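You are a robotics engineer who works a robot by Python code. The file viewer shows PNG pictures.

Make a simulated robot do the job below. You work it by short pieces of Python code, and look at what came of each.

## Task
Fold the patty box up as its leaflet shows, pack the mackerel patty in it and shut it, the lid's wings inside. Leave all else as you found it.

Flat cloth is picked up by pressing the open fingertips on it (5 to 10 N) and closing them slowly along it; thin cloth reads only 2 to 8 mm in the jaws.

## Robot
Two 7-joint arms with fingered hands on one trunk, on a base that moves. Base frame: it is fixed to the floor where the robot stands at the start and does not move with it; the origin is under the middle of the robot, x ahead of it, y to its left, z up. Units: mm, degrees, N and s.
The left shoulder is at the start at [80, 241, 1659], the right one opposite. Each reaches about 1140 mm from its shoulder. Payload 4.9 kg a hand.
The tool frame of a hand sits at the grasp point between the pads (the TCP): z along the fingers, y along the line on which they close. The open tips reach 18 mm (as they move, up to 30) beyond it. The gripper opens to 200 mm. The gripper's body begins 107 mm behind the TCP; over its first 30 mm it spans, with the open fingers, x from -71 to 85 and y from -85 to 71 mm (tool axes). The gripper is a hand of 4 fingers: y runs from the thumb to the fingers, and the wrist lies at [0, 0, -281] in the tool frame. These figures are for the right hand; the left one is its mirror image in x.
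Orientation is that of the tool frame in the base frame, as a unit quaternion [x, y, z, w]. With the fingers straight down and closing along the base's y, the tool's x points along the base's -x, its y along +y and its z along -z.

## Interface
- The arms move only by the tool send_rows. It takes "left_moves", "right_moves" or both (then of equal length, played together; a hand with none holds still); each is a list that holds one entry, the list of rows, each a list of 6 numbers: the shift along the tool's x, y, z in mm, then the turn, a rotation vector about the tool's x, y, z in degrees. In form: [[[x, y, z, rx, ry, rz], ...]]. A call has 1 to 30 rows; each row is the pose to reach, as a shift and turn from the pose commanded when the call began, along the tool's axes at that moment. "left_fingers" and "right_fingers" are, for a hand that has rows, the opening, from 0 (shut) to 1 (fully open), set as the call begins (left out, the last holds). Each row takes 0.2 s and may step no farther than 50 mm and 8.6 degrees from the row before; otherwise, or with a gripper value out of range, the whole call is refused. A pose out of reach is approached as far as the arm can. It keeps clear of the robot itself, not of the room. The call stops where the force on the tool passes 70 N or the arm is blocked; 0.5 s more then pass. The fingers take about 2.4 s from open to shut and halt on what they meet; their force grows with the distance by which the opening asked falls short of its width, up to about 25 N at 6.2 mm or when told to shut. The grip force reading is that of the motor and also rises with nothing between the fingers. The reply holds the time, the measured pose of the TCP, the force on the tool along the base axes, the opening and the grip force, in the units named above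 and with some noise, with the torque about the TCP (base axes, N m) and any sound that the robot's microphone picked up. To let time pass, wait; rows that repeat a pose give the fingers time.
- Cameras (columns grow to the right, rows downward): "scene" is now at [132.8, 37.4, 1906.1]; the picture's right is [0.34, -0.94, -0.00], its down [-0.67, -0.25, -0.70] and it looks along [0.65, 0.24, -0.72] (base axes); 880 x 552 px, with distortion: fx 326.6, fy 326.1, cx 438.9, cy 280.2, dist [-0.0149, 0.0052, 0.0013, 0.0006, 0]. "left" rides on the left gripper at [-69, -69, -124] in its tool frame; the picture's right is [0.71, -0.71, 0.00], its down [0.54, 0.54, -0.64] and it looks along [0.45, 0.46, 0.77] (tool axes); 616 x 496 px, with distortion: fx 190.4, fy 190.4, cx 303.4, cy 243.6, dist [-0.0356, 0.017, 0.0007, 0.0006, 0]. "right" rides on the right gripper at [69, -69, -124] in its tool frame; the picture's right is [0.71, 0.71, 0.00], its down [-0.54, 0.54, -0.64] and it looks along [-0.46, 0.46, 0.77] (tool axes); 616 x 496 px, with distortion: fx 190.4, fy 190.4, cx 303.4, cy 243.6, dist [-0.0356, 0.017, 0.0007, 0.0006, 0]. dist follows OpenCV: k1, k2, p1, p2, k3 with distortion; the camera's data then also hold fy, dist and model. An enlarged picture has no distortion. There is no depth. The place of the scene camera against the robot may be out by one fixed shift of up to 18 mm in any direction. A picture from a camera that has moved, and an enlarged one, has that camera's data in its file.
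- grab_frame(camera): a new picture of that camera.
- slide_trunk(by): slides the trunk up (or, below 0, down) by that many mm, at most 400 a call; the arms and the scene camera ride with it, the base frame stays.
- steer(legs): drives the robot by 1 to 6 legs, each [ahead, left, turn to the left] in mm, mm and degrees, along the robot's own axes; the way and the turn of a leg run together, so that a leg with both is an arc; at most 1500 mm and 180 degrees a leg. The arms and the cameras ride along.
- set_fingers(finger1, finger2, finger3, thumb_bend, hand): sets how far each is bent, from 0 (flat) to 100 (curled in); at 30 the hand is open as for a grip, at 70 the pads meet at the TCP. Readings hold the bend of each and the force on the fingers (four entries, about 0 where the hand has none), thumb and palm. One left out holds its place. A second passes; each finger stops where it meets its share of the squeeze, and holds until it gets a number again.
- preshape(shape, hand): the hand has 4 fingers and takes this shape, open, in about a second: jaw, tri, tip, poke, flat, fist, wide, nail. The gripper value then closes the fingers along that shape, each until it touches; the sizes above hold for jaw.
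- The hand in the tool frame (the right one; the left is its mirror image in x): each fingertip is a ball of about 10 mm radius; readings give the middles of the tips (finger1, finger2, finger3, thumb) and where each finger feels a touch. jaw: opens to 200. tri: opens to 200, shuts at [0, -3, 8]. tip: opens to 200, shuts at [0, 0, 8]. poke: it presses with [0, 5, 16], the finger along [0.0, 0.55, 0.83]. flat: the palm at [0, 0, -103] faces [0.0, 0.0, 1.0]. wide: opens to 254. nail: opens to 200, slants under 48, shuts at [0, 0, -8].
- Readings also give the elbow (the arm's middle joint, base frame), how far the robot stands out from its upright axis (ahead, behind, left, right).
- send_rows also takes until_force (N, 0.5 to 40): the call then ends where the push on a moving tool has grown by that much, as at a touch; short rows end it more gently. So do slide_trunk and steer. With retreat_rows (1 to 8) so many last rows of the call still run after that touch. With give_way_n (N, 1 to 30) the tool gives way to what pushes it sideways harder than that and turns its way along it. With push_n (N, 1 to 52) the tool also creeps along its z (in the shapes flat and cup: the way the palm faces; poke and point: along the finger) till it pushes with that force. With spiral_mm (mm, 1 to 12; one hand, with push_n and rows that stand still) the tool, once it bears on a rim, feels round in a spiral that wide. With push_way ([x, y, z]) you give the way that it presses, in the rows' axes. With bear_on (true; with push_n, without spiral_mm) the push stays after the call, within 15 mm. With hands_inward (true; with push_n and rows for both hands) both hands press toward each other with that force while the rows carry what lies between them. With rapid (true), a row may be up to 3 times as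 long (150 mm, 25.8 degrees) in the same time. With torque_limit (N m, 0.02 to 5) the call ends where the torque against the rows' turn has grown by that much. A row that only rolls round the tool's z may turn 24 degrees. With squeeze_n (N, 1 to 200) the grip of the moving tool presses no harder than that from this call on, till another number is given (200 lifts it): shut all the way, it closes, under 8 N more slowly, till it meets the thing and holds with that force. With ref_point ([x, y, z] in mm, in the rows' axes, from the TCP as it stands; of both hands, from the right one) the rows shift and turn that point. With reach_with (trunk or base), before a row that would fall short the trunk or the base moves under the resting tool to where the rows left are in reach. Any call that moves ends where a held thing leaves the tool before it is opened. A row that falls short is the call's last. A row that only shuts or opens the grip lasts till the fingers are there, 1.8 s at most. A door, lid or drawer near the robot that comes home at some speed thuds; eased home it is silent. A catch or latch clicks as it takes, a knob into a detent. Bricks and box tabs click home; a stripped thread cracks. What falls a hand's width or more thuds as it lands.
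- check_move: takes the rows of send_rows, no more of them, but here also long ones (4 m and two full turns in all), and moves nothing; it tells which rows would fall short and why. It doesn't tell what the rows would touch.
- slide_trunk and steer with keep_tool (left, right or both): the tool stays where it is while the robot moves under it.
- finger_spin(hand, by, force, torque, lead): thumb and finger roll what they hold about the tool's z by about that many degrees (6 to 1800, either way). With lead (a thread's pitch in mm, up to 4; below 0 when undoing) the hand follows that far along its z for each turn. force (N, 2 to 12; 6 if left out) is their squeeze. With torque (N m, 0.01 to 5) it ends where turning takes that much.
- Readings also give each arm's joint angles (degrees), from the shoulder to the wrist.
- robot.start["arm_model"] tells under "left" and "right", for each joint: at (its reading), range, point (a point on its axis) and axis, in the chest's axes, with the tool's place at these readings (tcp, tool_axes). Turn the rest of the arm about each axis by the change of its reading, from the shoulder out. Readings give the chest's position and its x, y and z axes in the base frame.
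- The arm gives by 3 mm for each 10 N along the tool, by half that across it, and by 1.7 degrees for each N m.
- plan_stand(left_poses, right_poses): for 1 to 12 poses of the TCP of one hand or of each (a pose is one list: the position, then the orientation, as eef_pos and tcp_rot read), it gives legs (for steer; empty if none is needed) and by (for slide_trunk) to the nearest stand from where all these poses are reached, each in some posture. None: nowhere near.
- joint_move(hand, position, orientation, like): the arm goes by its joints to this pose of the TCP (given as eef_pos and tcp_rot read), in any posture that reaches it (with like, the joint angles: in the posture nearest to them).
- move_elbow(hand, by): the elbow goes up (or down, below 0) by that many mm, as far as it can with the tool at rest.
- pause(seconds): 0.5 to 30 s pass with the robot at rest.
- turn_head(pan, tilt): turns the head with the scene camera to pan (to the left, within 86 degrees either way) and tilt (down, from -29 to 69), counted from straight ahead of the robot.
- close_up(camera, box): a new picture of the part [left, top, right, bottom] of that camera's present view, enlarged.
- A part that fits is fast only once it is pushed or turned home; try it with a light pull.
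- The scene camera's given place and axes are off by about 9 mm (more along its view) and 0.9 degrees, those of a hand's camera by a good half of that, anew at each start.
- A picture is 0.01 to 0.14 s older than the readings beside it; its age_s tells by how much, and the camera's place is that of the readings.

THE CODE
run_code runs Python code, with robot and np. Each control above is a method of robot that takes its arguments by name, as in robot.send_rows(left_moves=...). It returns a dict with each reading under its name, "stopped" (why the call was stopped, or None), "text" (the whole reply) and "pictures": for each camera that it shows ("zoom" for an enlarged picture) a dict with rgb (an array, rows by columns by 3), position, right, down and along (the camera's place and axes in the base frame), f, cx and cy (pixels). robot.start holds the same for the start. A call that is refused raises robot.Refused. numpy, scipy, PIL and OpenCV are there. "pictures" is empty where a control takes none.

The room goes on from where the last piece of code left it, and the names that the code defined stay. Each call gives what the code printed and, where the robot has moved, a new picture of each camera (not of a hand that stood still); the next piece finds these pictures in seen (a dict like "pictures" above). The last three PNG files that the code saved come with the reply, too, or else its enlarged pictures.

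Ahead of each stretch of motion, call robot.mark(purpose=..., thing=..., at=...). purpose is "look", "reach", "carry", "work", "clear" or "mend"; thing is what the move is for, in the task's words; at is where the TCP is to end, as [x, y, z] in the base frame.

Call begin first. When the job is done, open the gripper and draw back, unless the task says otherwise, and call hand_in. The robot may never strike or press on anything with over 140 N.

Request:
begin()

```text
The code runs in /workdir/runs/start0.
time: 0.0
left_eef_pos: [606.3, 633.1, 1077.9]
left_tcp_rot: [0.0, 1.0, -0.001, -0.001]
left_ft_force: [0.2, -0.2, -0.7]
left_moment: [0.0, 0.0, 0.03]
left_finger_gap: 200.0
left_gripper_force: 0.2
left_shape: jaw
left_bend: [30.0, 30.0, 30.0, 30.0]
left_finger forces: [0.1, 0.0, 0.0, 0.1, 0.0, 0.1]
left_fingertips: [[-109.7, -0.1, 7.5], [0.1, 109.7, 7.6], [110.4, 0.3, 7.4], [0.2, -109.9, 8.4]]
left_joint angles: [69.1, 36.3, -52.5, 79.0, 28.7, -101.4, 73.5]
left_elbow: [211.7, 496.2, 1315.2]
right_eef_pos: [573.3, -360.9, 1078.4]
right_tcp_rot: [0.0, 1.0, -0.001, 0.0]
right_ft_force: [0.6, -0.1, -0.6]
right_moment: [0.02, 0.01, 0.0]
right_finger_gap: 200.1
right_gripper_force: 0.0
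right_shape: jaw
right_bend: [30.0, 30.0, 30.0, 30.0]
right_finger forces: [0.0, 0.1, 0.0, 0.0, 0.0, 0.0]
right_fingertips: [[109.5, 0.0, 7.7], [-0.9, 108.2, 8.2], [-108.5, -0.7, 8.2], [0.5, -110.4, 7.7]]
right_joint angles: [30.5, 9.5, -18.7, 105.9, 3.4, -114.8, -100.6]
right_elbow: [182.6, -288.2, 1227.2]
trunk travel left (down, up): [-677.0, 163.0]
robot x, y, heading: [0.5, -0.3, -0.1]
stands out: [727.0, 300.0, 754.0, 481.0]
chest position: [4.8, 0.7, 1660.7]
chest axes: [[1.0, 0.0, -0.0035], [0.0, 1.0, -0.0012], [0.0035, 0.0012, 1.0]]
head pan, tilt: [20.1, 45.6]
at 0 s; pictures: scene, right, left
```

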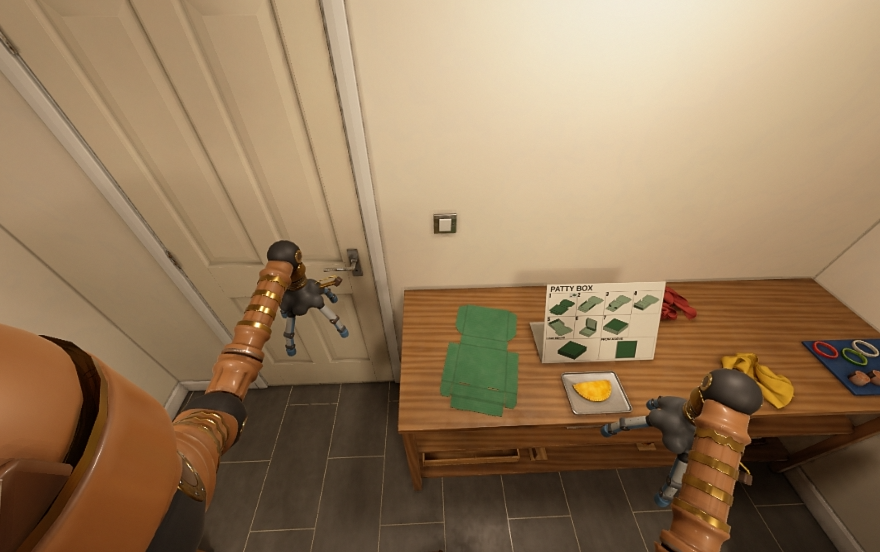

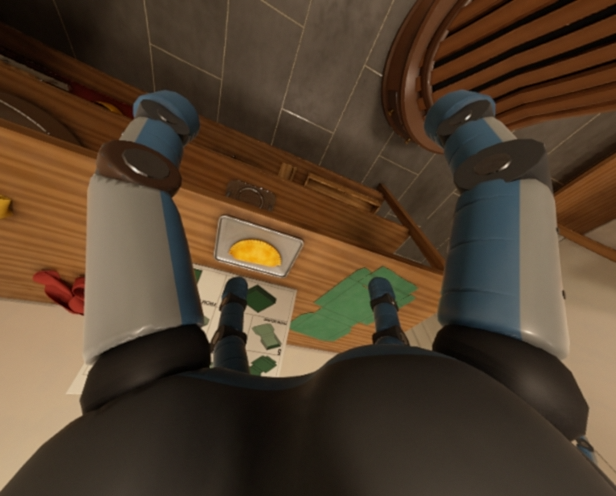

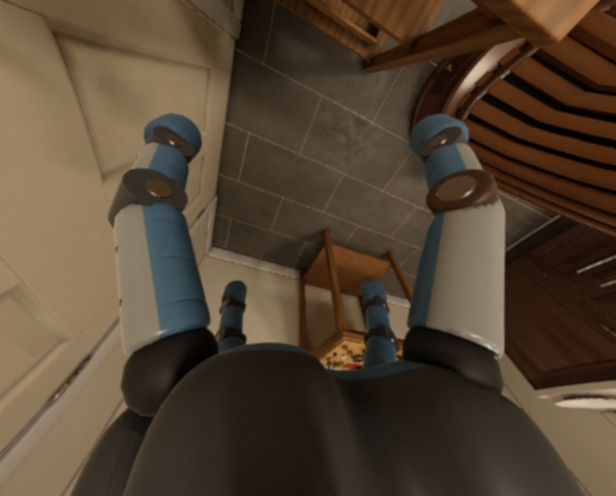

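```python
print(robot.start.keys())
s=robot.start['pictures']['scene']
print({k:v for k,v in s.items() if k!='rgb'})
from PIL import Image
r=robot.close_up(camera='scene', box=[530,270,680,370])
z=r['pictures']['zoom']; print({k:v for k,v in z.items() if k!='rgb'}, z['rgb'].shape)
Image.fromarray(z['rgb']).save('leaf.png')
r=robot.close_up(camera='scene', box=[410,295,550,425])
zb=r['pictures']['zoom']
Image.fromarray(zb['rgb']).save('blank.png')
print(robot.start['arm_model'])
```

```text
dict_keys(['stopped', 'text', 'time', 'left_eef_pos', 'left_tcp_rot', 'left_ft_force', 'left_moment', 'left_finger_gap', 'left_gripper_force', 'left_shape', 'left_bend', 'left_finger forces', 'left_fingertips', 'left_joint angles', 'left_elbow', 'right_eef_pos', 'right_tcp_rot', 'right_ft_force', 'right_moment', 'right_finger_gap', 'right_gripper_force', 'right_shape', 'right_bend', 'right_finger forces', 'right_fingertips', 'right_joint angles', 'right_elbow', 'trunk travel left (down, up)', 'robot x, y, heading', 'stands out', 'chest position', 'chest axes', 'head pan, tilt', 'pictures', 'arm_model'])
{'position': array([ 132.8,   37.4, 1906.1]), 'right': array([ 3.433e-01, -9.392e-01, -1.000e-04]), 'down': array([-0.6735, -0.2461, -0.697 ]), 'along': array([ 0.6546,  0.2393, -0.717 ]), 'f': 326.6, 'cx': 438.9, 'cy': 280.2, 'fy': 326.1, 'dist': array([-0.0149,  0.0052,  0.0013,  0.0006,  0.    ]), 'model': 'radial', 'age_s': 0.116}
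{'position': array([ 132.8,   37.4, 1906.1]), 'right': array([ 3.433e-01, -9.392e-01, -1.000e-04]), 'down': array([-0.6735, -0.2461, -0.697 ]), 'along': array([ 0.6546,  0.2393, -0.717 ]), 'f': 1777.6, 'cx': -467.7, 'cy': 57.3, 'age_s': 0.116} (548, 880, 3)
{'left': {'at': [69.12, 36.31, -52.48, 79.02, 28.68, -101.42, 73.53], 'range': [[-107.0, 107.0], [-66.0, 124.0], [-147.0, 147.0], [2.0, 147.0], [-164.0, 164.0], [-115.0, 115.0], [-172.0, 172.0]], 'point': [[73.9, 238.8, 111.0], [74.2, 239.0, 0.7], [102.9, 313.3, -107.2], [207.8, 494.1, -344.0], [333.2, 551.9, -352.6], [596.7, 629.9, -295.3], [597.2, 630.0, -365.3]], 'axis': [[-0.0035, -0.0012, 1.0], [0.9343, -0.3564, 0.0028], [-0.2139, -0.5543, 0.8044], [0.3428, -0.8137, -0.4695], [-0.9387, -0.2777, -0.2041], [0.2836, -0.9589, 0.0003], [-0.006, -0.0014, 1.0]], 'slides': [False, False, False, False, False, False, False], 'tcp': [598.4, 630.3, -576.0], 'tool_axes': [[-1.0, -0.0001, -0.006], [-0.0001, 1.0, 0.0014], [0.006, 0.0014, -1.0]]}, 'right': {'at': [30.5, 9.54, -18.68, 105.9, 3.38, -114.77, -100.63], 'range': [[-107.0, 107.0], [-66.0, 124.0], [-147.0, 147.0], [2.0, 147.0], [-164.0, 164.0], [-115.0, 115.0], [-172.0, 172.0]], 'point': [[73.9, -243.0, 110.4], [74.2, -242.9, 0.1], [93.9, -254.0, -132.1], [179.7, -288.2, -434.1], [314.0, -316.0, -415.5], [563.8, -363.1, -296.5], [564.2, -363.1, -366.5]], 'axis': [[0.0035, 0.0012, -1.0], [-0.5076, -0.8616, -0.0028], [0.1463, -0.083, -0.9858], [-0.2088, -0.9766, 0.0512], [0.8899, -0.168, 0.424], [-0.1845, -0.9828, -0.0022], [0.0058, 0.0011, -1.0]], 'slides': [False, False, False, False, False, False, False], 'tcp': [565.5, -362.8, -577.2], 'tool_axes': [[-1.0, 0.0, -0.0058], [0.0, 1.0, 0.0011], [0.0058, 0.0011, -1.0]]}}
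at 0 s; pictures: leaf.png, blank.png
```

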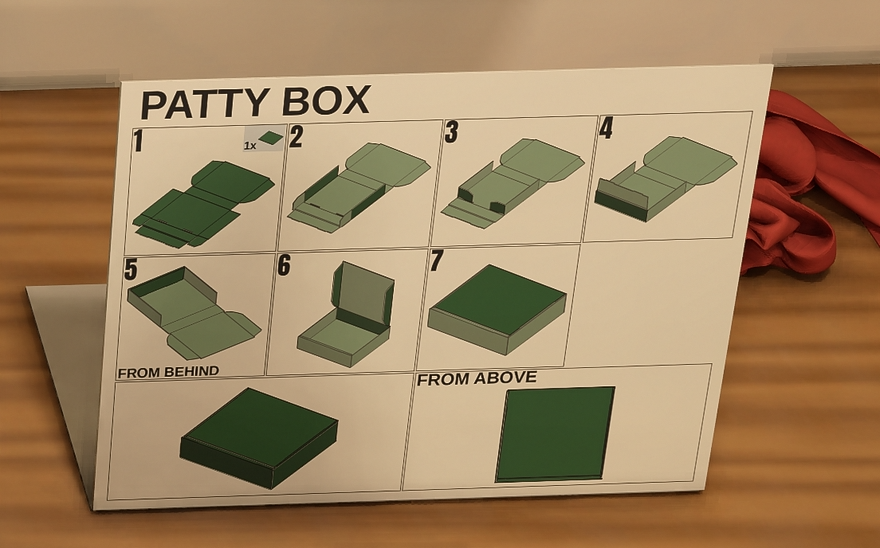

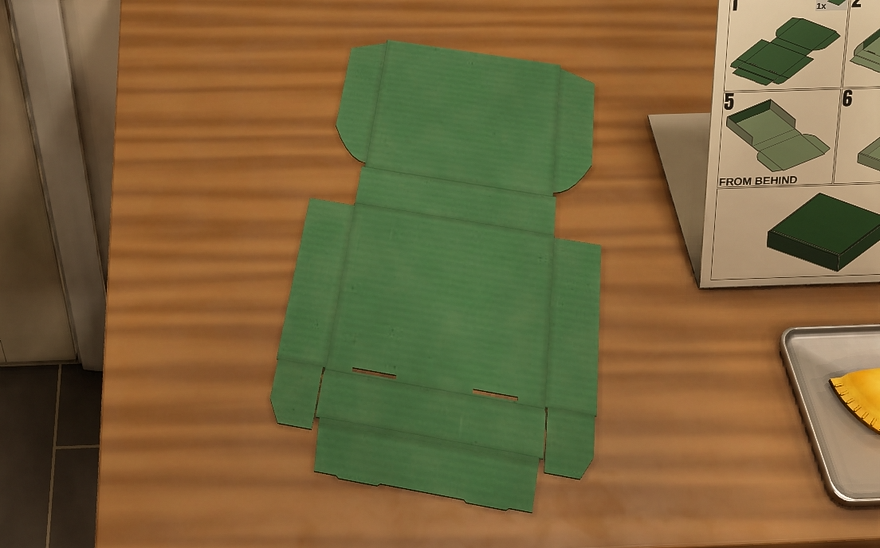

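```python
def zoom(cam, box, name):
    r=robot.close_up(camera=cam, box=box)
    z=r['pictures']['zoom']; Image.fromarray(z['rgb']).save(name); return z
zoom('scene',[545,287,607,317],'a.png')
zoom('scene',[600,285,662,315],'b.png')
zoom('scene',[545,312,635,342],'c.png')
```

```text
at 0 s; pictures: a.png, b.png, c.png
```

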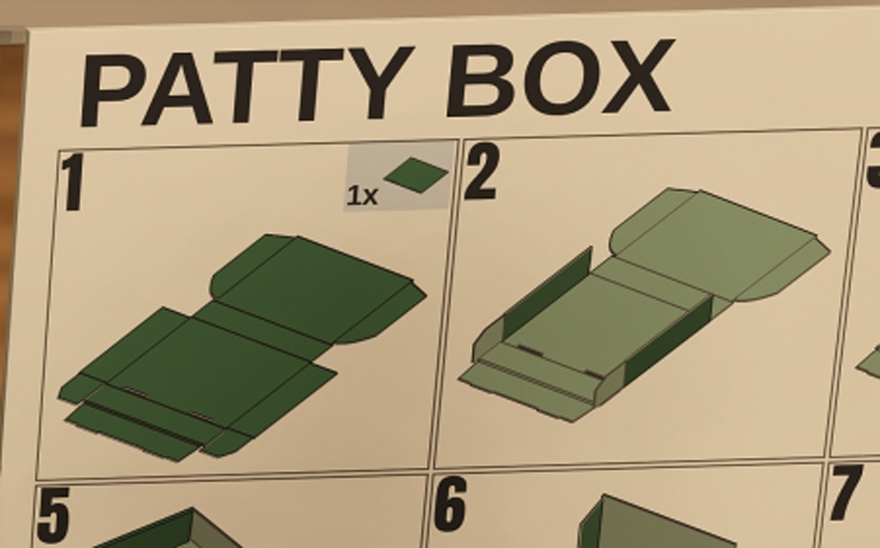

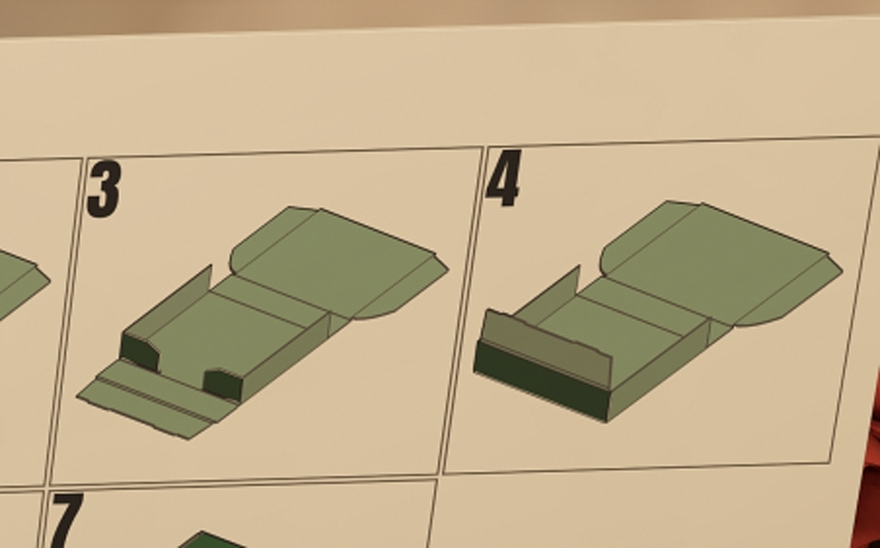

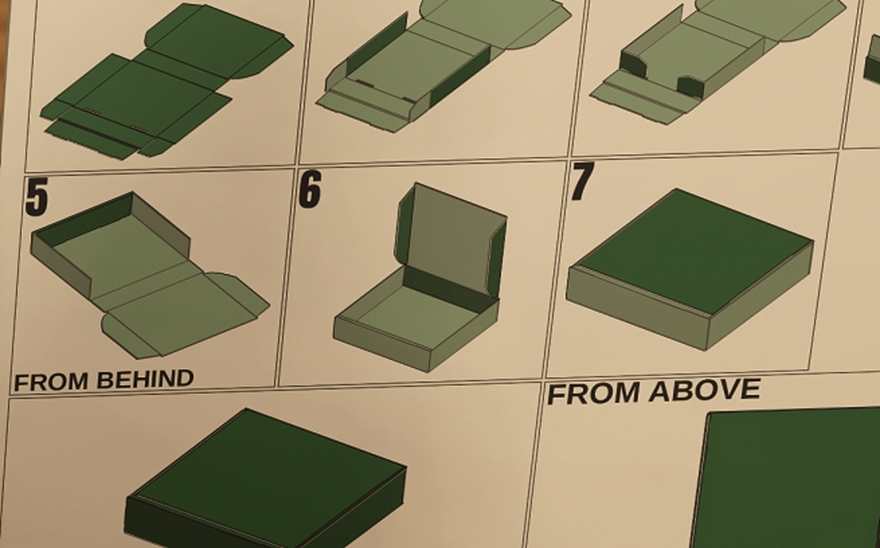

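```python
import cv2
from scipy.spatial.transform import Rotation as Rot
def ray(p,u,v):
    fy=p.get('fy',p['f'])
    if 'dist' in p and p['dist'] is not None:
        K=np.array([[p['f'],0,p['cx']],[0,fy,p['cy']],[0,0,1]])
        x,y=cv2.undistortPoints(np.array([[[u,v]]],float),K,np.array(p['dist']))[0,0]
    else:
        x,y=(u-p['cx'])/p['f'],(v-p['cy'])/fy
    d=x*np.array(p['right'])+y*np.array(p['down'])+np.array(p['along'])
    return np.array(p['position']),d/np.linalg.norm(d)
def onz(p,u,v,z):
    o,d=ray(p,u,v); return o+d*(z-o[2])/d[2]
def proj(p,X):
    X=np.atleast_2d(np.array(X,float))-np.array(p['position'])
    c=np.stack([X@np.array(p['right']),X@np.array(p['down']),X@np.array(p['along'])],1)
    fy=p.get('fy',p['f'])
    K=np.array([[p['f'],0,p['cx']],[0,fy,p['cy']],[0,0,1]])
    d=np.array(p['dist']) if p.get('dist') is not None else np.zeros(5)
    return cv2.projectPoints(c,np.zeros(3),np.zeros(3),K,d)[0][:,0]
def tri(*obs):
    A=np.zeros((3,3));b=np.zeros(3);rs=[]
    for p,u,v in obs:
        o,d=ray(p,u,v);M=np.eye(3)-np.outer(d,d);A+=M;b+=M@o;rs.append((o,M))
    X=np.linalg.solve(A,b)
    return X,[float(np.linalg.norm(M@(X-o))) for o,M in rs]
zr=zoom('right',[200,200,430,370],'a.png')
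zp=zoom('scene',[550,360,650,425],'b.png')
zb2=zoom('scene',[430,365,530,425],'c.png')
print(zr['rgb'].shape)
```

```text
(500, 616, 3)
at 0 s; pictures: a.png, b.png, c.png
```

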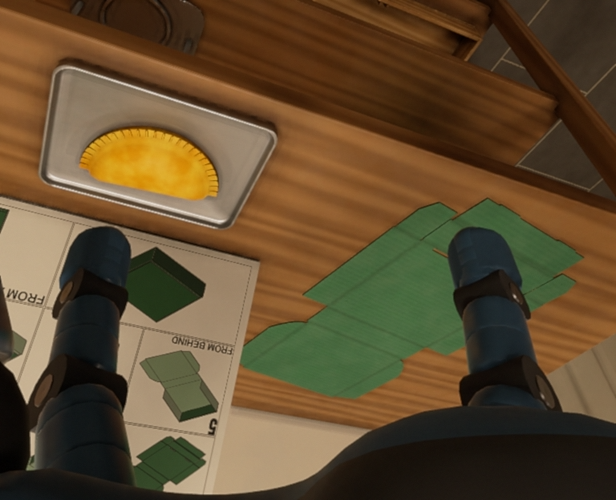

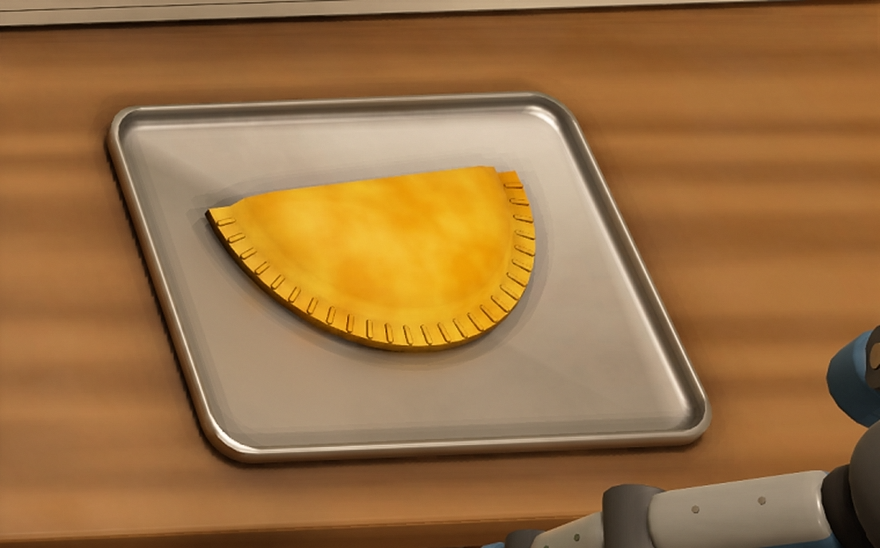

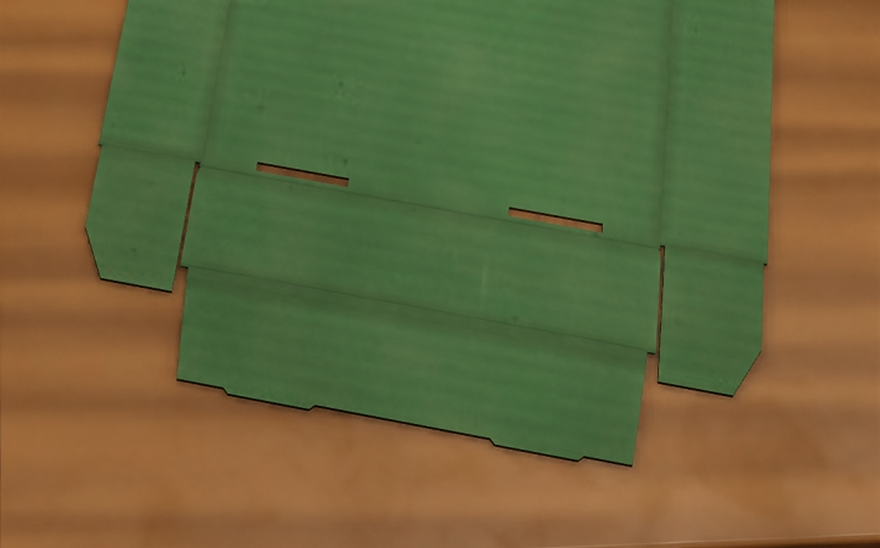

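```python
print(tri((zb2,632,465),(zr,487,198)))
print(tri((zb2,178,379),(zr,584,257)))
print(tri((zb,600,246),(zr,303,294)))
print(tri((z,95,510),(zr,259,262)))
print(tri((zb2,733,396),(zr,440,203)))
print(tri((zp,207,211),(zr,217,196)))
print(tri((zp,519,172),(zr,82,170)))
```

```text
(array([608.51618658,  -9.37058116, 841.21984664]), [11.645536565590659, 11.645536565590627])
(array([580.74416162, 158.68827527, 841.36383275]), [11.119506275992483, 11.119506275992554])
(array([858.34367873, -18.85855724, 844.77926429]), [10.977242370090837, 10.977242370090877])
(array([ 842.85923915, -108.4444575 ,  851.86617055]), [10.93178683410746, 10.931786834107328])
(array([645.77644379, -39.91107181, 843.83487489]), [11.707716623666073, 11.707716623666025])
(array([ 788.38488385, -216.6674814 ,  859.01231046]), [10.928332019119788, 10.9283320191196])
(array([ 836.30370594, -331.56822285,  875.59631434]), [8.97052704866995, 8.970527048669782])
at 0 s; pictures: none, as the robot has not moved
```

```python
pts={'lidFL':(388,40),'lidFR':(560,65),'lidBL':(366,163),'lidBR':(555,193),'baseBL':(354,204),'baseBR':(554,238),'sideLB':(310,198),'sideRB':(601,246),'wingL1':(352,46),'wingL2':(336,125),'wingR1':(594,85),'wingR2':(591,160)}
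for k,(u,v) in pts.items(): print(k,onz(zb,u,v,845).round(1))
pts2={'baseFL':(198,163),'baseFR':(662,246),'sideLF':(99,144),'sideRF':(767,264),'earL1':(172,291),'earL2':(100,278),'earL3':(85,229),'earR1':(658,382),'earR2':(733,395),'earR3':(761,350),'fwL':(181,266),'fwR':(655,352),'inL':(178,379),'inR':(632,464),'slotL1':(257,163),'slotL2':(349,178),'slotL3':(348,186),'slotR1':(510,207),'slotR2':(603,224),'tabL1':(227,393),'tabL2':(310,408)}
for k,(u,v) in pts2.items(): print(k,onz(zb2,u,v,845).round(1))
for k,(u,v) in {'tFL':(398,428),'tBL':(404,290),'tF':(600,421),'tF2':(870,412),'tBR':(812,279)}.items(): print(k,onz(s,u,v,845).round(1))
def tips(r,h):
    R=Rot.from_quat(r[h+'_tcp_rot']).as_matrix();p=np.array(r[h+'_eef_pos'])
    return np.array(r[h+'_fingertips'])@R.T+p
for h in('left','right'):
    print(tips(robot.start,h),proj(s,tips(robot.start,h)))
zl=zoom('scene',[260,260,370,370],'a.png')
zrr=zoom('scene',[590,385,770,520],'b.png')
print(proj(zl,tips(robot.start,'left')),proj(zrr,tips(robot.start,'right')))
```

```text
lidFL [1008.6  228.   845. ]
lidFR [1036.1   59.   845. ]
lidBL [858.8 204.7 845. ]
lidBR [886.5  32.9 845. ]
baseBL [812.2 201.7 845. ]
baseBR [839.4  24.  845. ]
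sideLB [804.6 241.2 845. ]
sideRB [845.7 -16.8 845. ]
wingL1 [988.7 259.6 845. ]
wingL2 [890.6 244.4 845. ]
wingR1 [1022.8   22.7  845. ]
wingR2 [933.9   8.8 845. ]
baseFL [652. 177. 845.]
baseFR [681.   -2.7 845. ]
sideLF [646.1 216.5 845. ]
sideRF [687.8 -42.2 845. ]
earL1 [598.8 169.8 845. ]
earL2 [594.2 197.4 845. ]
earL3 [610.8 209.6 845. ]
earR1 [627.9 -12.5 845. ]
earR2 [632.7 -39.8 845. ]
earR3 [653.3 -46.4 845. ]
fwL [609.5 169.7 845. ]
fwR [638.8  -9.  845. ]
inL [567.3 156.7 845. ]
inR [594.6  -9.9 845. ]
slotL1 [660. 155. 845.]
slotL2 [666.4 119.1 845. ]
slotL3 [663.  118.5 845. ]
slotR1 [676.4  56.5 845. ]
slotR2 [682.   20.8 845. ]
tabL1 [568.6 137.8 845. ]
tabL2 [573.8 107.1 845. ]
tFL [446.8 289.6 845. ]
tBL [992.2 515.2 845. ]
tF [ 687.9 -308.4  845. ]
tF2 [ 1023.  -1138.7   845. ]
tBR [ 1700.5 -1214.4   845. ]
[[ 715.98478083  632.98478083 1070.18083044]
 [ 606.18458083  742.78458083 1070.08083084]
 [ 495.88542023  633.38542023 1070.72022916]
 [ 606.08342023  523.18342023 1069.72023316]] [[334.73251825 292.78451174]
 [288.01712138 307.51079344]
 [294.33109438 343.71397159]
 [345.54414934 326.16312277]]
[[ 463.8        -360.91539998 1070.7000154 ]
 [ 574.2        -252.71661638 1069.98361662]
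 [ 681.8        -361.61639858 1070.2014164 ]
 [ 572.8        -471.31517918 1070.92081518]] [[658.80193764 486.27012253]
 [607.43421539 421.92834235]
 [651.0799274  397.36460463]
 [705.63430464 454.5188773 ]]
[[539.17463369 163.56346571]
 [305.8851801  236.76650115]
 [337.37875305 417.02057115]
 [593.01300096 329.48105   ]] [[353.87508524 411.0469514 ]
 [144.45325717 149.33815547]
 [321.50175491  50.26812109]
 [544.12374816 282.55249392]]
at 0 s; pictures: a.png, b.png
```

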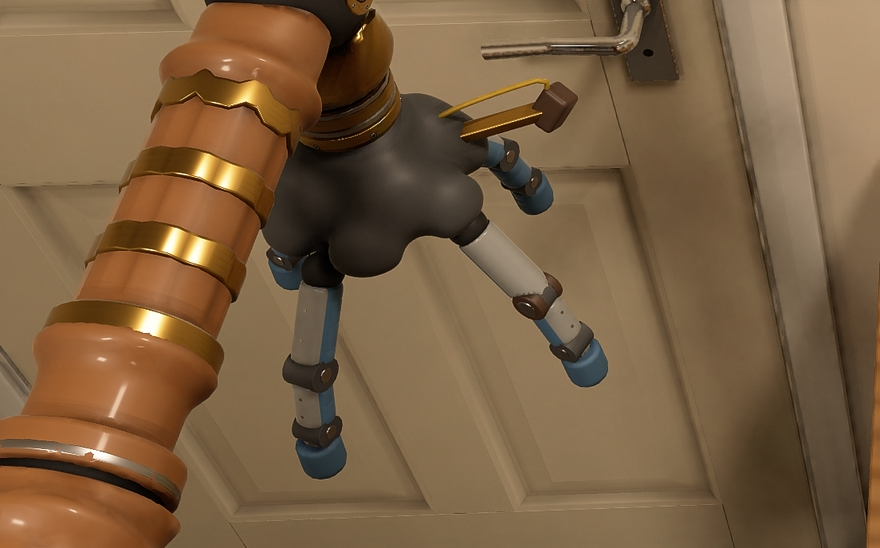

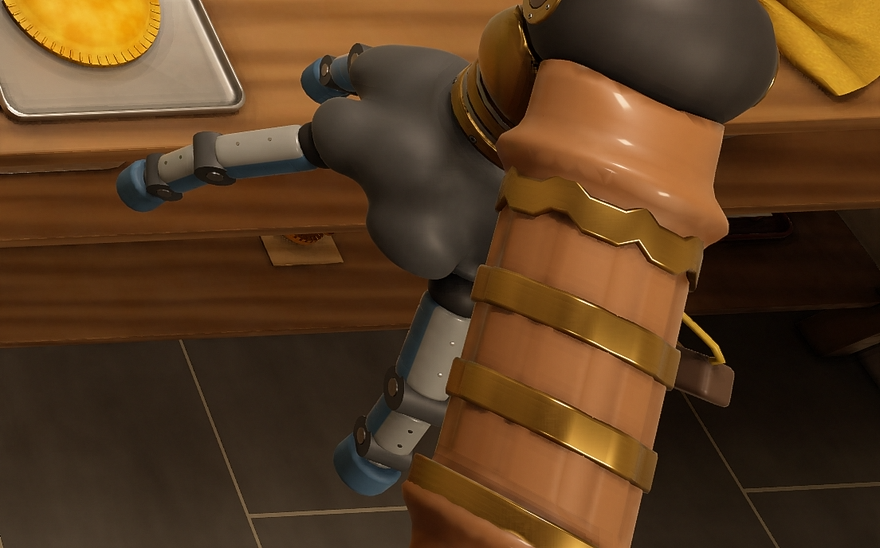

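```python
za=zoom('scene',[325,305,365,345],'a.png')
zc=zoom('scene',[592,405,652,443],'b.png')
zd=zoom('right',[90,70,230,210],'c.png')
print(proj(za,tips(robot.start,'left')),proj(zc,tips(robot.start,'right')))
```

```text
[[ 299.66057556 -167.61891301]
 [-343.68682913   34.25469139]
 [-256.83631741  531.34526422]
 [ 448.13181299  289.93562109]] [[ 971.89522753 1170.77654112]
 [ 229.60251464  243.1534088 ]
 [ 857.14841525 -107.99892933]
 [1646.22892728  715.32975068]]
at 0 s; pictures: a.png, b.png, c.png
```

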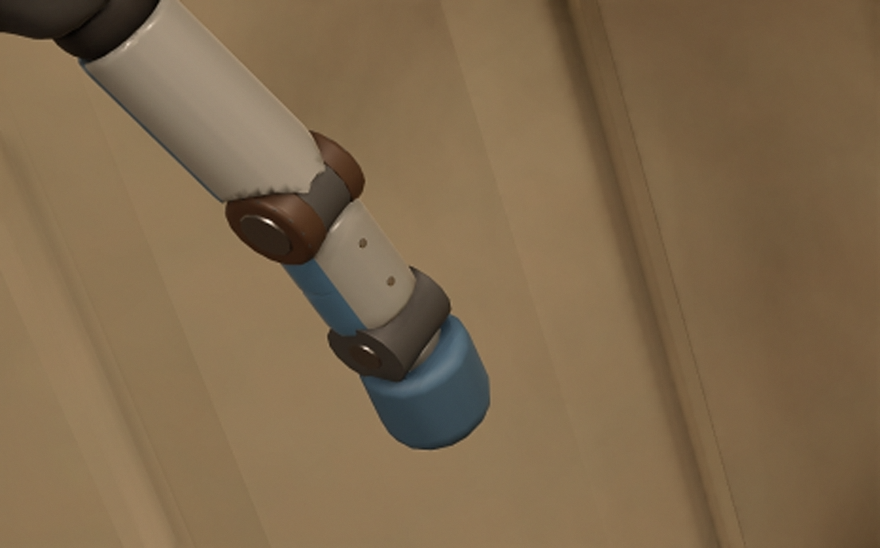

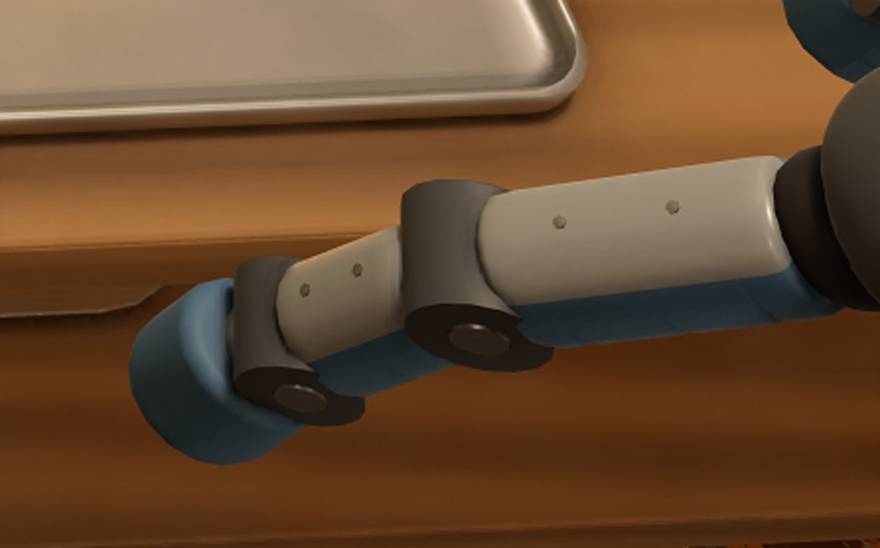

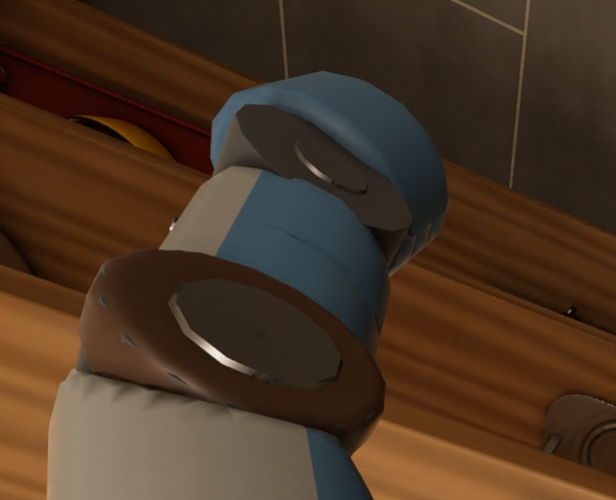

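```python
from scipy.optimize import least_squares
TL=tips(robot.start,'left');TR=tips(robot.start,'right')
obsS=[(za,430,392,TL[3]),(zl,321,455,TL[2]),(zl,533,193,TL[0]),(zc,205,378,TR[1]),(zrr,367,465,TR[0]),(zrr,323,80,TR[2])]
def corr(p,c):
    B=np.stack([p['right'],p['down'],p['along']],1).astype(float)
    B2=B@Rot.from_rotvec(np.radians(c[:3])).as_matrix()
    q=dict(p);q['right'],q['down'],q['along']=B2.T;q['position']=np.array(p['position'])+B@np.array(c[3:6]);return q
pairs=[((zb2,632,465),(zr,487,198)),((zb2,178,379),(zr,584,257)),((zb,600,246),(zr,303,294)),((zb2,733,396),(zr,440,203))]
def res(x):
    cS,cR,zt=x[:6],x[6:12],x[12]
    out=[]
    for p,u,v,X in obsS:
        o,d=ray(corr(p,cS),u,v);out+=list(np.cross(d,X-o)/2)
    for a,b in pairs:
        out+=list((onz(corr(a[0],cS),a[1],a[2],zt)-onz(corr(b[0],cR),b[1],b[2],zt))[:2]/1.5)
    out+=list(cS[:3]/0.7)+list(cS[3:]/8)+list(cR[:3]/0.4)+list(cR[3:]/3)
    return np.array(out)
f=least_squares(res,np.r_[np.zeros(12),845]);print(f.x.round(2),f.fun.round(1))
cS=f.x[:6];cR=f.x[6:12];ZT=f.x[12]
P={}
for k,(u,v) in pts.items(): P[k]=onz(corr(zb,cS),u,v,ZT)
for k,(u,v) in pts2.items(): P[k]=onz(corr(zb2,cS),u,v,ZT)
O=(P['baseFL']+P['baseFR'])/2;ey=P['baseFL']-P['baseFR'];ey/=np.linalg.norm(ey);ex=np.cross(ey,[0,0,1])
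print(O,np.degrees(np.arctan2(ex[1],ex[0])))
for k in P: print(k,P[k].round(1),round((P[k]-O)@ex,1),round((P[k]-O)@ey,1))
for k,(u,v) in {'tFL':(398,428),'tBL':(404,290),'tF':(600,421),'tF2':(870,412),'tBR':(812,279)}.items(): print(k,onz(corr(s,cS),u,v,ZT).round(1))
ze=zoom('scene',[385,380,525,470],'a.png')
zf=zoom('scene',[380,380,700,552],'b.png')
```

```text
[ 7.900e-01 -0.000e+00 -7.000e-02  4.060e+00 -7.250e+00  4.800e+00
 -2.300e-01 -7.000e-02 -7.000e-02  1.000e-02  7.000e-02  5.000e-02
  8.466e+02] [ 1.1 -0.3  0.4 -0.4 -0.8 -0.7 -0.   1.   0.7 -1.9 -0.8 -0.7  1.5 -1.1
  1.1 -0.1  1.6 -0.8 -0.2  0.5  0.5 -0.   0.   0.6 -0.3 -1.   1.1 -0.
 -0.1  0.5 -0.9  0.6 -0.6 -0.2 -0.2  0.   0.   0. ]
[693.64838409  91.34245159 846.59598952] 9.194682389510769
lidFL [1042.3  234.4  846.6] 367.0 85.5
lidFR [1070.    63.4  846.6] 367.1 -87.7
lidBL [889.2 210.4 846.6] 212.1 86.3
lidBR [917.2  36.9 846.6] 212.0 -89.5
baseBL [841.9 207.2 846.6] 164.8 90.7
baseBR [869.2  27.9 846.6] 163.2 -90.7
sideLB [834.1 247.1 846.6] 163.6 131.3
sideRB [875.5 -13.2 846.6] 162.8 -132.3
wingL1 [1022.   266.3  846.6] 352.1 120.3
wingL2 [921.8 250.6 846.6] 250.6 120.8
wingR1 [1056.3   26.8  846.6] 347.7 -121.7
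wingR2 [965.5  12.6 846.6] 255.8 -121.1
baseFL [679.  181.8 846.6] -0.0 91.6
baseFR [708.3   0.9 846.6] -0.0 -91.6
sideLF [673.1 221.6 846.6] 0.5 131.9
sideRF [715.1 -38.9 846.6] 0.3 -132.0
earL1 [625.2 174.4 846.6] -54.3 92.9
earL2 [620.5 202.2 846.6] -54.5 121.1
earL3 [637.4 214.5 846.6] -35.9 130.6
earR1 [654.4  -9.  846.6] -54.7 -92.8
earR2 [659.2 -36.5 846.6] -54.4 -120.7
earR3 [680.1 -43.1 846.6] -34.8 -130.6
fwL [635.9 174.4 846.6] -43.7 91.2
fwR [665.5  -5.5 846.6] -43.3 -91.1
inL [593.2 161.1 846.6] -88.0 84.9
inR [620.7  -6.4 846.6] -87.6 -84.9
slotL1 [687.1 159.7 846.6] 4.5 68.5
slotL2 [693.6 123.5 846.6] 5.1 31.7
slotL3 [690.2 122.9 846.6] 1.6 31.7
slotR1 [703.7  60.5 846.6] 4.9 -32.0
slotR2 [709.3  24.5 846.6] 4.8 -68.5
tabL1 [594.5 142.1 846.6] -89.7 66.0
tabL2 [599.8 111.2 846.6] -89.5 34.6
tFL [471.6 294.5 846.6]
tBL [1026.2  525.5  846.6]
tF [ 714.9 -306.5  846.6]
tF2 [ 1053.7 -1142.6   846.6]
tBR [ 1749.  -1228.6   846.6]
at 0 s; pictures: a.png, b.png
```

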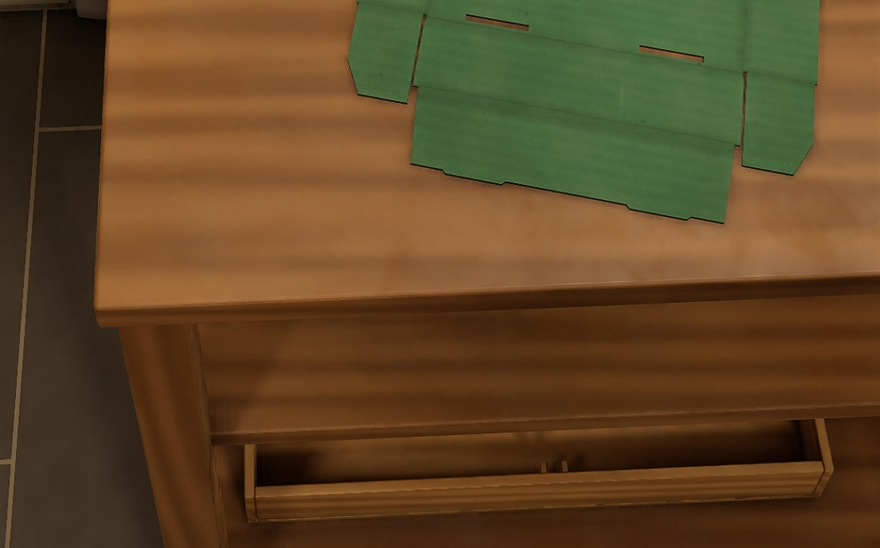

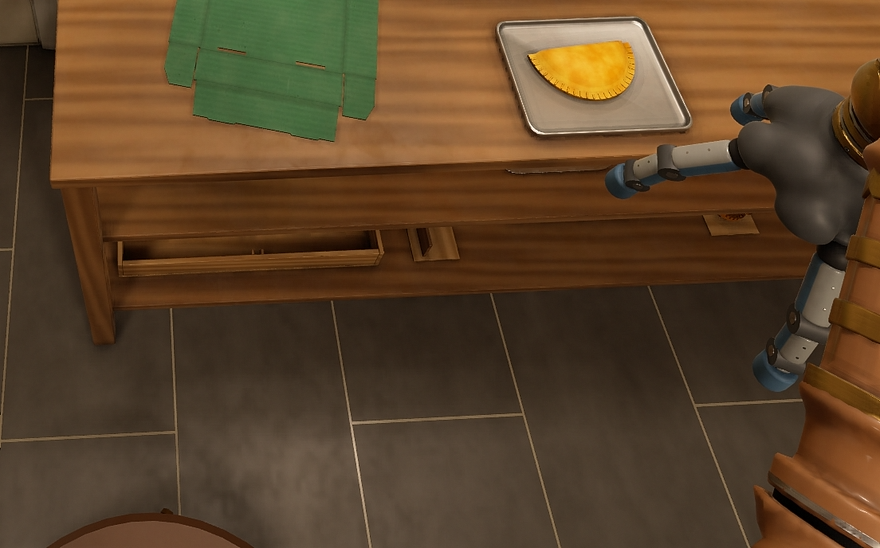

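```python
AM=robot.start['arm_model']
last=dict(robot.start)
def fk(h,q,st=None):
    st=st or last
    m=AM[h];R=np.eye(3);t=np.zeros(3);js=[]
    for i in range(7):
        a=np.array(m['axis'][i]);a=a/np.linalg.norm(a);p=np.array(m['point'][i])
        js.append(R@p+t)
        Ri=Rot.from_rotvec(a*np.radians(q[i]-m['at'][i])).as_matrix()
        t=t+R@(p-Ri@p);R=R@Ri
    C=np.array(st['chest axes']).T;c=np.array(st['chest position'])
    return C@(R@np.array(m['tcp'])+t)+c, C@R@np.array(m['tool_axes']).T, np.array(js)@C.T+c
def ik(h,p,R,q0=None,st=None):
    st=st or last
    q0=np.array(q0 if q0 is not None else st[h+'_joint angles'],float);rg=np.array(AM[h]['range'])
    def r(q):
        a,B,_=fk(h,q,st);return np.r_[a-p,np.degrees(Rot.from_matrix(B.T@R).as_rotvec())*5,(q-q0)*0.01]
    f=least_squares(r,np.clip(q0,rg[:,0]+1,rg[:,1]-1),bounds=(rg[:,0],rg[:,1]))
    return f.x,np.linalg.norm(f.fun[:6])
def Rz(a): return Rot.from_euler('z',a,degrees=True).as_matrix()
def Ry(a): return Rot.from_euler('y',a,degrees=True).as_matrix()
def Rx(a): return Rot.from_euler('x',a,degrees=True).as_matrix()
DOWN=np.diag([-1.,1,-1])
print(fk('left',last['left_joint angles'])[:2])
# table edges
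c=corr(ze,cS)
A=onz(c,95,308,ZT);B=onz(c,860,271,ZT);C_=onz(c,107,5,ZT);print(A,B,C_)
print(np.degrees(np.arctan2(*(B-A)[1::-1])),np.degrees(np.arctan2(*(C_-A)[1::-1])))
for k,(u,v) in {'roomcorner':(180,385),'doorL':(262,388),'doorR':(395,380)}.items(): print(k,onz(corr(s,cS),u,v,0).round())
for turn in (0,22):
  for dz in (-150,-220):
    st={'chest axes':Rz(turn).T.tolist(),'chest position':[5,0,1660+dz]}
    for nm,h,p,yaw in [('L start','left',O+100*ex+[0,0,20],9),('L end','left',np.array([559,226,866.]),22),('R patty','right',np.array([835,-275,870.]),22),('R lid','right',np.array([630,255,1000.]),22)]:
        q,e=ik(h,p,Rz(yaw)@DOWN,last[h+'_joint angles'],st);print(turn,dz,nm,q.round(),round(e,1))
```

```text
(array([ 601.31475559,  629.89969343, 1081.55432977]), array([[-1.00002081e+00,  9.64545785e-04,  2.39208898e-03],
       [ 9.51390144e-04,  1.00000122e+00, -2.38705616e-04],
       [-2.39217546e-03, -2.35806177e-04, -1.00002294e+00]]))
[464.30186141 290.83232573 846.59598952] [620.17225372 -79.28410934 846.59598952] [621.26721014 357.01653854 846.59598952]
-67.16215220273448 22.862650329263204
roomcorner [ 497. 1901.    0.]
doorL [ 661. 1399.    0.]
doorR [997. 644.   0.]
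0 -150 L start [ 10.  45. -48.  51.  32. -86. 125.] 0.0
0 -150 L end [  56.    8.  -63.  103.    7. -106.  121.] 0.0
0 -150 R patty [   9.   46.  -17.   40.   12.  -85. -110.] 0.0
0 -150 R lid [ -31.   44.  -21.   63.   15. -105.  -62.] 0.0
0 -220 L start [ 13.  45. -48.  61.  32. -95. 127.] 0.0
0 -220 L end [  55.   13.  -65.  110.   13. -115.  126.] 0.0
0 -220 R patty [  11.   45.  -18.   52.   13.  -95. -108.] 0.0
0 -220 R lid [ -32.   46.  -19.   68.   15. -112.  -61.] 0.0
22 -150 L start [-29.  61. -31.  11.  28. -67. 112.] 25.0
22 -150 L end [  19.   25.  -60.   87.   22. -100.  133.] 0.0
22 -150 R patty [  37.   30.  -15.   67.    7.  -96. -114.] 0.0
22 -150 R lid [  -8.   31.  -20.   85.   11. -114.  -59.] 0.0
22 -220 L start [-28.  66. -42.  11.  40. -74. 113.] 5.4
22 -220 L end [  18.   27.  -58.   94.   24. -108.  135.] 0.0
22 -220 R patty [  38.   32.  -14.   75.    8. -105. -113.] 0.0
22 -220 R lid [  11.   44.  -52.   90.   37. -115.  -41.] 0.0
at 0 s; pictures: none, as the robot has not moved
```

```python
from scipy.spatial.transform import Slerp
cmd={}
def meas(h,r=None):
    r=r or last
    return np.array(r[h+'_eef_pos'],float),Rot.from_quat(r[h+'_tcp_rot']).as_matrix()
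def sync(*hs):
    for h in hs or ('left','right'): cmd[h]=meas(h)
sync()
log=[]
def upd(r):
    global last
    last={**last,**{k:v for k,v in r.items()}};log.append(r['text']);return r
def show(r,hs=('left','right')):
    print('t',r.get('time'),'stopped:',r['stopped'])
    for h in hs:
        print(h,r[h+'_eef_pos'],'F',r[h+'_ft_force'],'M',r[h+'_moment'],'gap',r[h+'_finger_gap'],'ff',r[h+'_finger forces'])
    for l in r['text'].split('\n'):
        if any(w in l.lower() for w in ('sound','click','thud','heard','short','touch')): print('  >>',l)
def interp(way,step=40,astep=7,ease=True,n=None):
    # way: list of (p,R); returns evenly paced poses along the polyline
    L=[0]
    for (a,A),(b,B) in zip(way[:-1],way[1:]):
        L.append(L[-1]+max(np.linalg.norm(b-a)/step,np.degrees(Rot.from_matrix(A.T@B).magnitude())/astep,1e-6))
    L=np.array(L);n=n or max(1,int(np.ceil(L[-1]+(1 if ease and L[-1]>2 else 0))))
    w=np.ones(n)
    if ease and n>3: w[0]=w[-1]=0.5
    ts=np.clip(np.cumsum(w)/w.sum()*L[-1],0,L[-1])
    sl=Slerp(L,Rot.from_matrix([x[1] for x in way]));Pp=np.array([x[0] for x in way])
    return [(np.array([np.interp(t,L,Pp[:,i]) for i in range(3)]),sl(t).as_matrix()) for t in ts]
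def torows(h,poses):
    p0,R0=cmd[h]
    return [[float(x) for x in np.r_[R0.T@(p-p0),np.degrees(Rot.from_matrix(R0.T@R).as_rotvec())]] for p,R in poses]
def play(left=None,right=None,quiet=False,**kw):
    d={h:list(x) for h,x in (('left',left),('right',right)) if x is not None}
    n=max(len(x) for x in d.values())
    for h in d: d[h]+= [d[h][-1]]*(n-len(d[h]))
    for i in range(0,n,30):
        r=upd(robot.send_rows(**{h+'_moves':[torows(h,x[i:i+30])] for h,x in d.items()},**kw))
        for h,x in d.items():
            cmd[h]=x[i:i+30][-1] if not (r['stopped'] or 'push_n' in kw or 'give_way_n' in kw) else meas(h)
        if r['stopped']: break
    if not quiet: show(r)
    return r
def path(h,*way,**k): return interp([cmd[h]]+[(np.array(p,float),R) for p,R in way],**k)
def chk(h,poses):
    r=robot.check_move(**{h+'_moves':[torows(h,poses[:30])]});print(r['text'][:900])
Cn=np.array([464.3,290.8,ZT]);TA=22.5
BA0=9.2
robot.mark(purpose='reach',thing='patty box',at=list(O+105*ex+[0,0,28]))
r=upd(robot.slide_trunk(by=-120));show(r);sync()
pL=path('left',(O+105*ex+[0,0,60],Rz(BA0)@DOWN),step=45)
chk('left',pL)
r=play(left=pL,left_fingers=0.3)
print(r['text'])
```

```text
t 2.0 stopped: None
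left [606.1, 632.2, 957.8] F [-0.1, 0.8, -0.3] M [0.0, 0.01, -0.02] gap 200.1 ff [0.0, 0.0, 0.1, 0.0, 0.0, 0.1]
right [573.5, -361.5, 959.3] F [0.7, 0.6, 0.0] M [-0.04, -0.01, 0.05] gap 200.1 ff [0.1, 0.1, 0.1, 0.0, 0.0, 0.0]
every row is in reach
left fingertips at the last pose, as now bent (base frame): [[905.0, 125.0, 899.0], [778.0, 216.0, 899.0], [688.0, 90.0, 899.0], [814.0, -1.0, 899.0]]
t 6.0 stopped: None
left [797.5, 104.6, 909.9] F [0.3, 0.0, -0.1] M [-0.03, 0.02, 0.02] gap 60.2 ff [0.0, 0.0, 0.0, 0.1, 0.1, 0.0]
right [573.1, -361.9, 957.0] F [-0.2, -0.1, -0.9] M [-0.02, -0.02, -0.01] gap 200.1 ff [0.1, 0.1, 0.0, 0.0, 0.1, 0.0]
time: 6.0
left_eef_pos: [797.5, 104.6, 909.9]
left_tcp_rot: [-0.078, 0.997, 0.0, 0.0]
left_ft_force: [0.3, 0.0, -0.1]
left_moment: [-0.03, 0.02, 0.02]
left_finger_gap: 60.2
left_gripper_force: 0.1
left_shape: jaw
left_bend: [58.0, 58.0, 58.0, 58.0]
left_finger forces: [0.0, 0.0, 0.0, 0.1, 0.1, 0.0]
left_fingertips: [[-38.8, 0.3, 8.2], [0.4, 39.1, 7.7], [39.3, 1.0, 8.5], [-0.3, -39.5, 8.1]]
left_joint angles: [10.7, 44.8, -48.3, 54.4, 31.7, -87.8, 125.8]
left_elbow: [412.6, 270.4, 1239.5]
right_eef_pos: [573.1, -361.9, 957.0]
right_tcp_rot: [0.0, 1.0, 0.0, 0.0]
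right_ft_force: [-0.2, -0.1, -0.9]
right_moment: [-0.02, -0.02, -0.01]
right_finger_gap: 200.1
right_gripper_force: 0.0
right_shape: jaw
right_bend: [30.0, 30.0, 30.0, 30.0]
right_finger forces: [0.1, 0.1, 0.0, 0.0, 0.1, 0.0]
right_fingertips: [[109.5, 0.0, 7.7], [-0.9, 108.2, 8.2], [-108.5, -0.7, 8.2], [0.5, -110.4, 7.7]]
right_joint angles: [30.4, 9.5, -18.6, 106.0, 3.3, -114.8, -100.6]
right_elbow: [182.6, -286.0, 1103.4]
left joints allow a turn about the tool's z of: [310.0, -50.0]
trunk travel left (down, up): [-557.0, 283.0]
robot x, y, heading: [0.5, -0.3, -0.1]
stands out: [901.0, 300.0, 362.0, 483.0]
chest position: [6.1, -1.5, 1539.3]
chest axes: [[1.0, -0.0001, -0.0043], [0.0001, 1.0, 0.0004], [0.0043, -0.0004, 1.0]]
head pan, tilt: [20.1, 45.6]
at 6 s; pictures: scene, right, left
```

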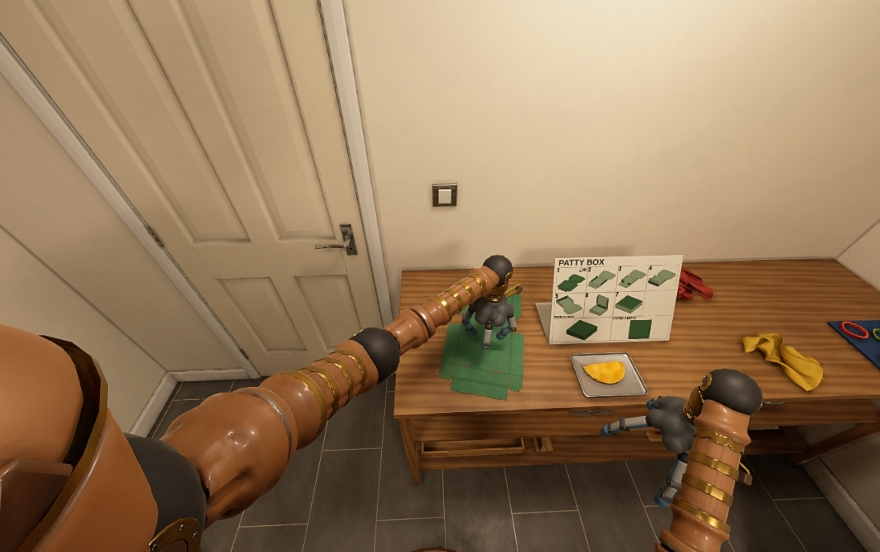

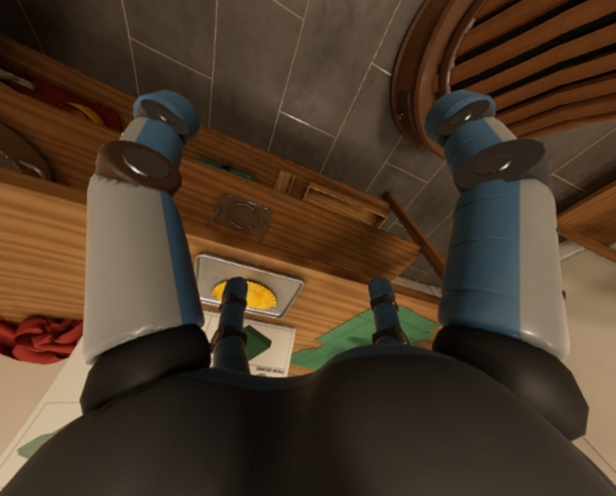

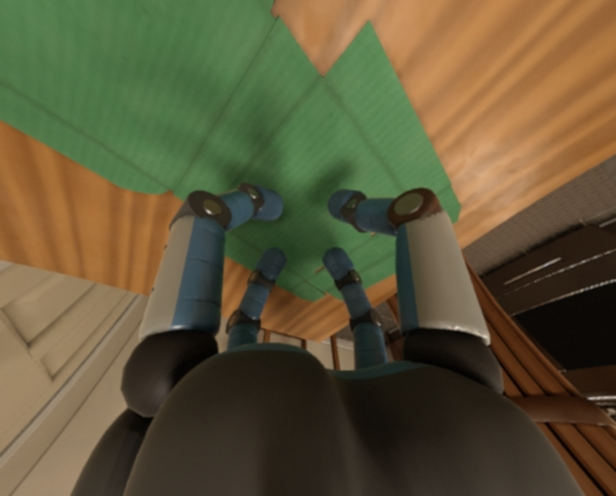

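```python
pl0=seen['left']; 
for k,(u,v) in {'baseBR':(323,77),'sideRB':(369,20),'lidBR':(277,16),'baseBL':(170,192)}.items(): print(k,onz(pl0,u,v,ZT).round(1),P[k].round(1))
p,R=cmd['left']
r=play(left=path('left',(p+[0,0,-22],R),step=15),quiet=True)
p,R=cmd['left']
r=play(left=path('left',(p+[0,0,-40],R),step=2,ease=False),until_force=2.5)
print(r['left_fingertips'],r['text'][-600:])
```

```text
baseBR [872.2  33.  846.6] [869.2  27.9 846.6]
sideRB [878.   -5.6 846.6] [875.5 -13.2 846.6]
lidBR [914.4  41.5 846.6] [917.2  36.9 846.6]
baseBL [889.8 212.  846.6] [841.9 207.2 846.6]
t 10.1 stopped: stopped in row 14 (left hand): the force on the tool changed by as much as was asked; the commanded pose now lies on the row's line, as far along as the tool got
left [796.3, 108.0, 861.8] F [-0.4, 0.1, 0.9] M [0.01, 0.05, -0.02] gap 60.5 ff [0.1, 0.3, 0.5, 0.0, 0.0, 0.1]
right [573.5, -362.0, 956.8] F [1.1, 0.1, 0.2] M [0.03, -0.01, 0.01] gap 200.1 ff [0.0, 0.0, 0.0, 0.0, 0.1, 0.1]
  >> left_touch: [-, [-0.7, 37.7, 18.6], [38.9, 1.5, 18.8], -]
[[-38.8, 0.3, 8.2], [0.6, 40.4, 8.0], [40.7, -0.3, 7.9], [-0.3, -39.5, 8.1]] ]]
right_joint angles: [30.4, 9.5, -18.6, 106.0, 3.3, -114.8, -100.6]
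right_elbow: [182.6, -286.0, 1103.4]
left joints allow a turn about the tool's z of: [300.0, -50.0]
trunk travel left (down, up): [-557.0, 283.0]
robot x, y, heading: [0.5, -0.3, -0.1]
stands out: [900.0, 300.0, 346.0, 483.0]
chest position: [6.4, -1.8, 1539.3]
chest axes: [[1.0, 0.0, -0.0045], [0.0, 1.0, 0.0006], [0.0045, -0.0006, 1.0]]
head pan, tilt: [20.1, 45.6]
stopped in row 14 (left hand): the force on the tool changed by as much as was asked; the commanded pose now lies on the row's line, as far along as the tool got
at 10 s; pictures: scene, left
```

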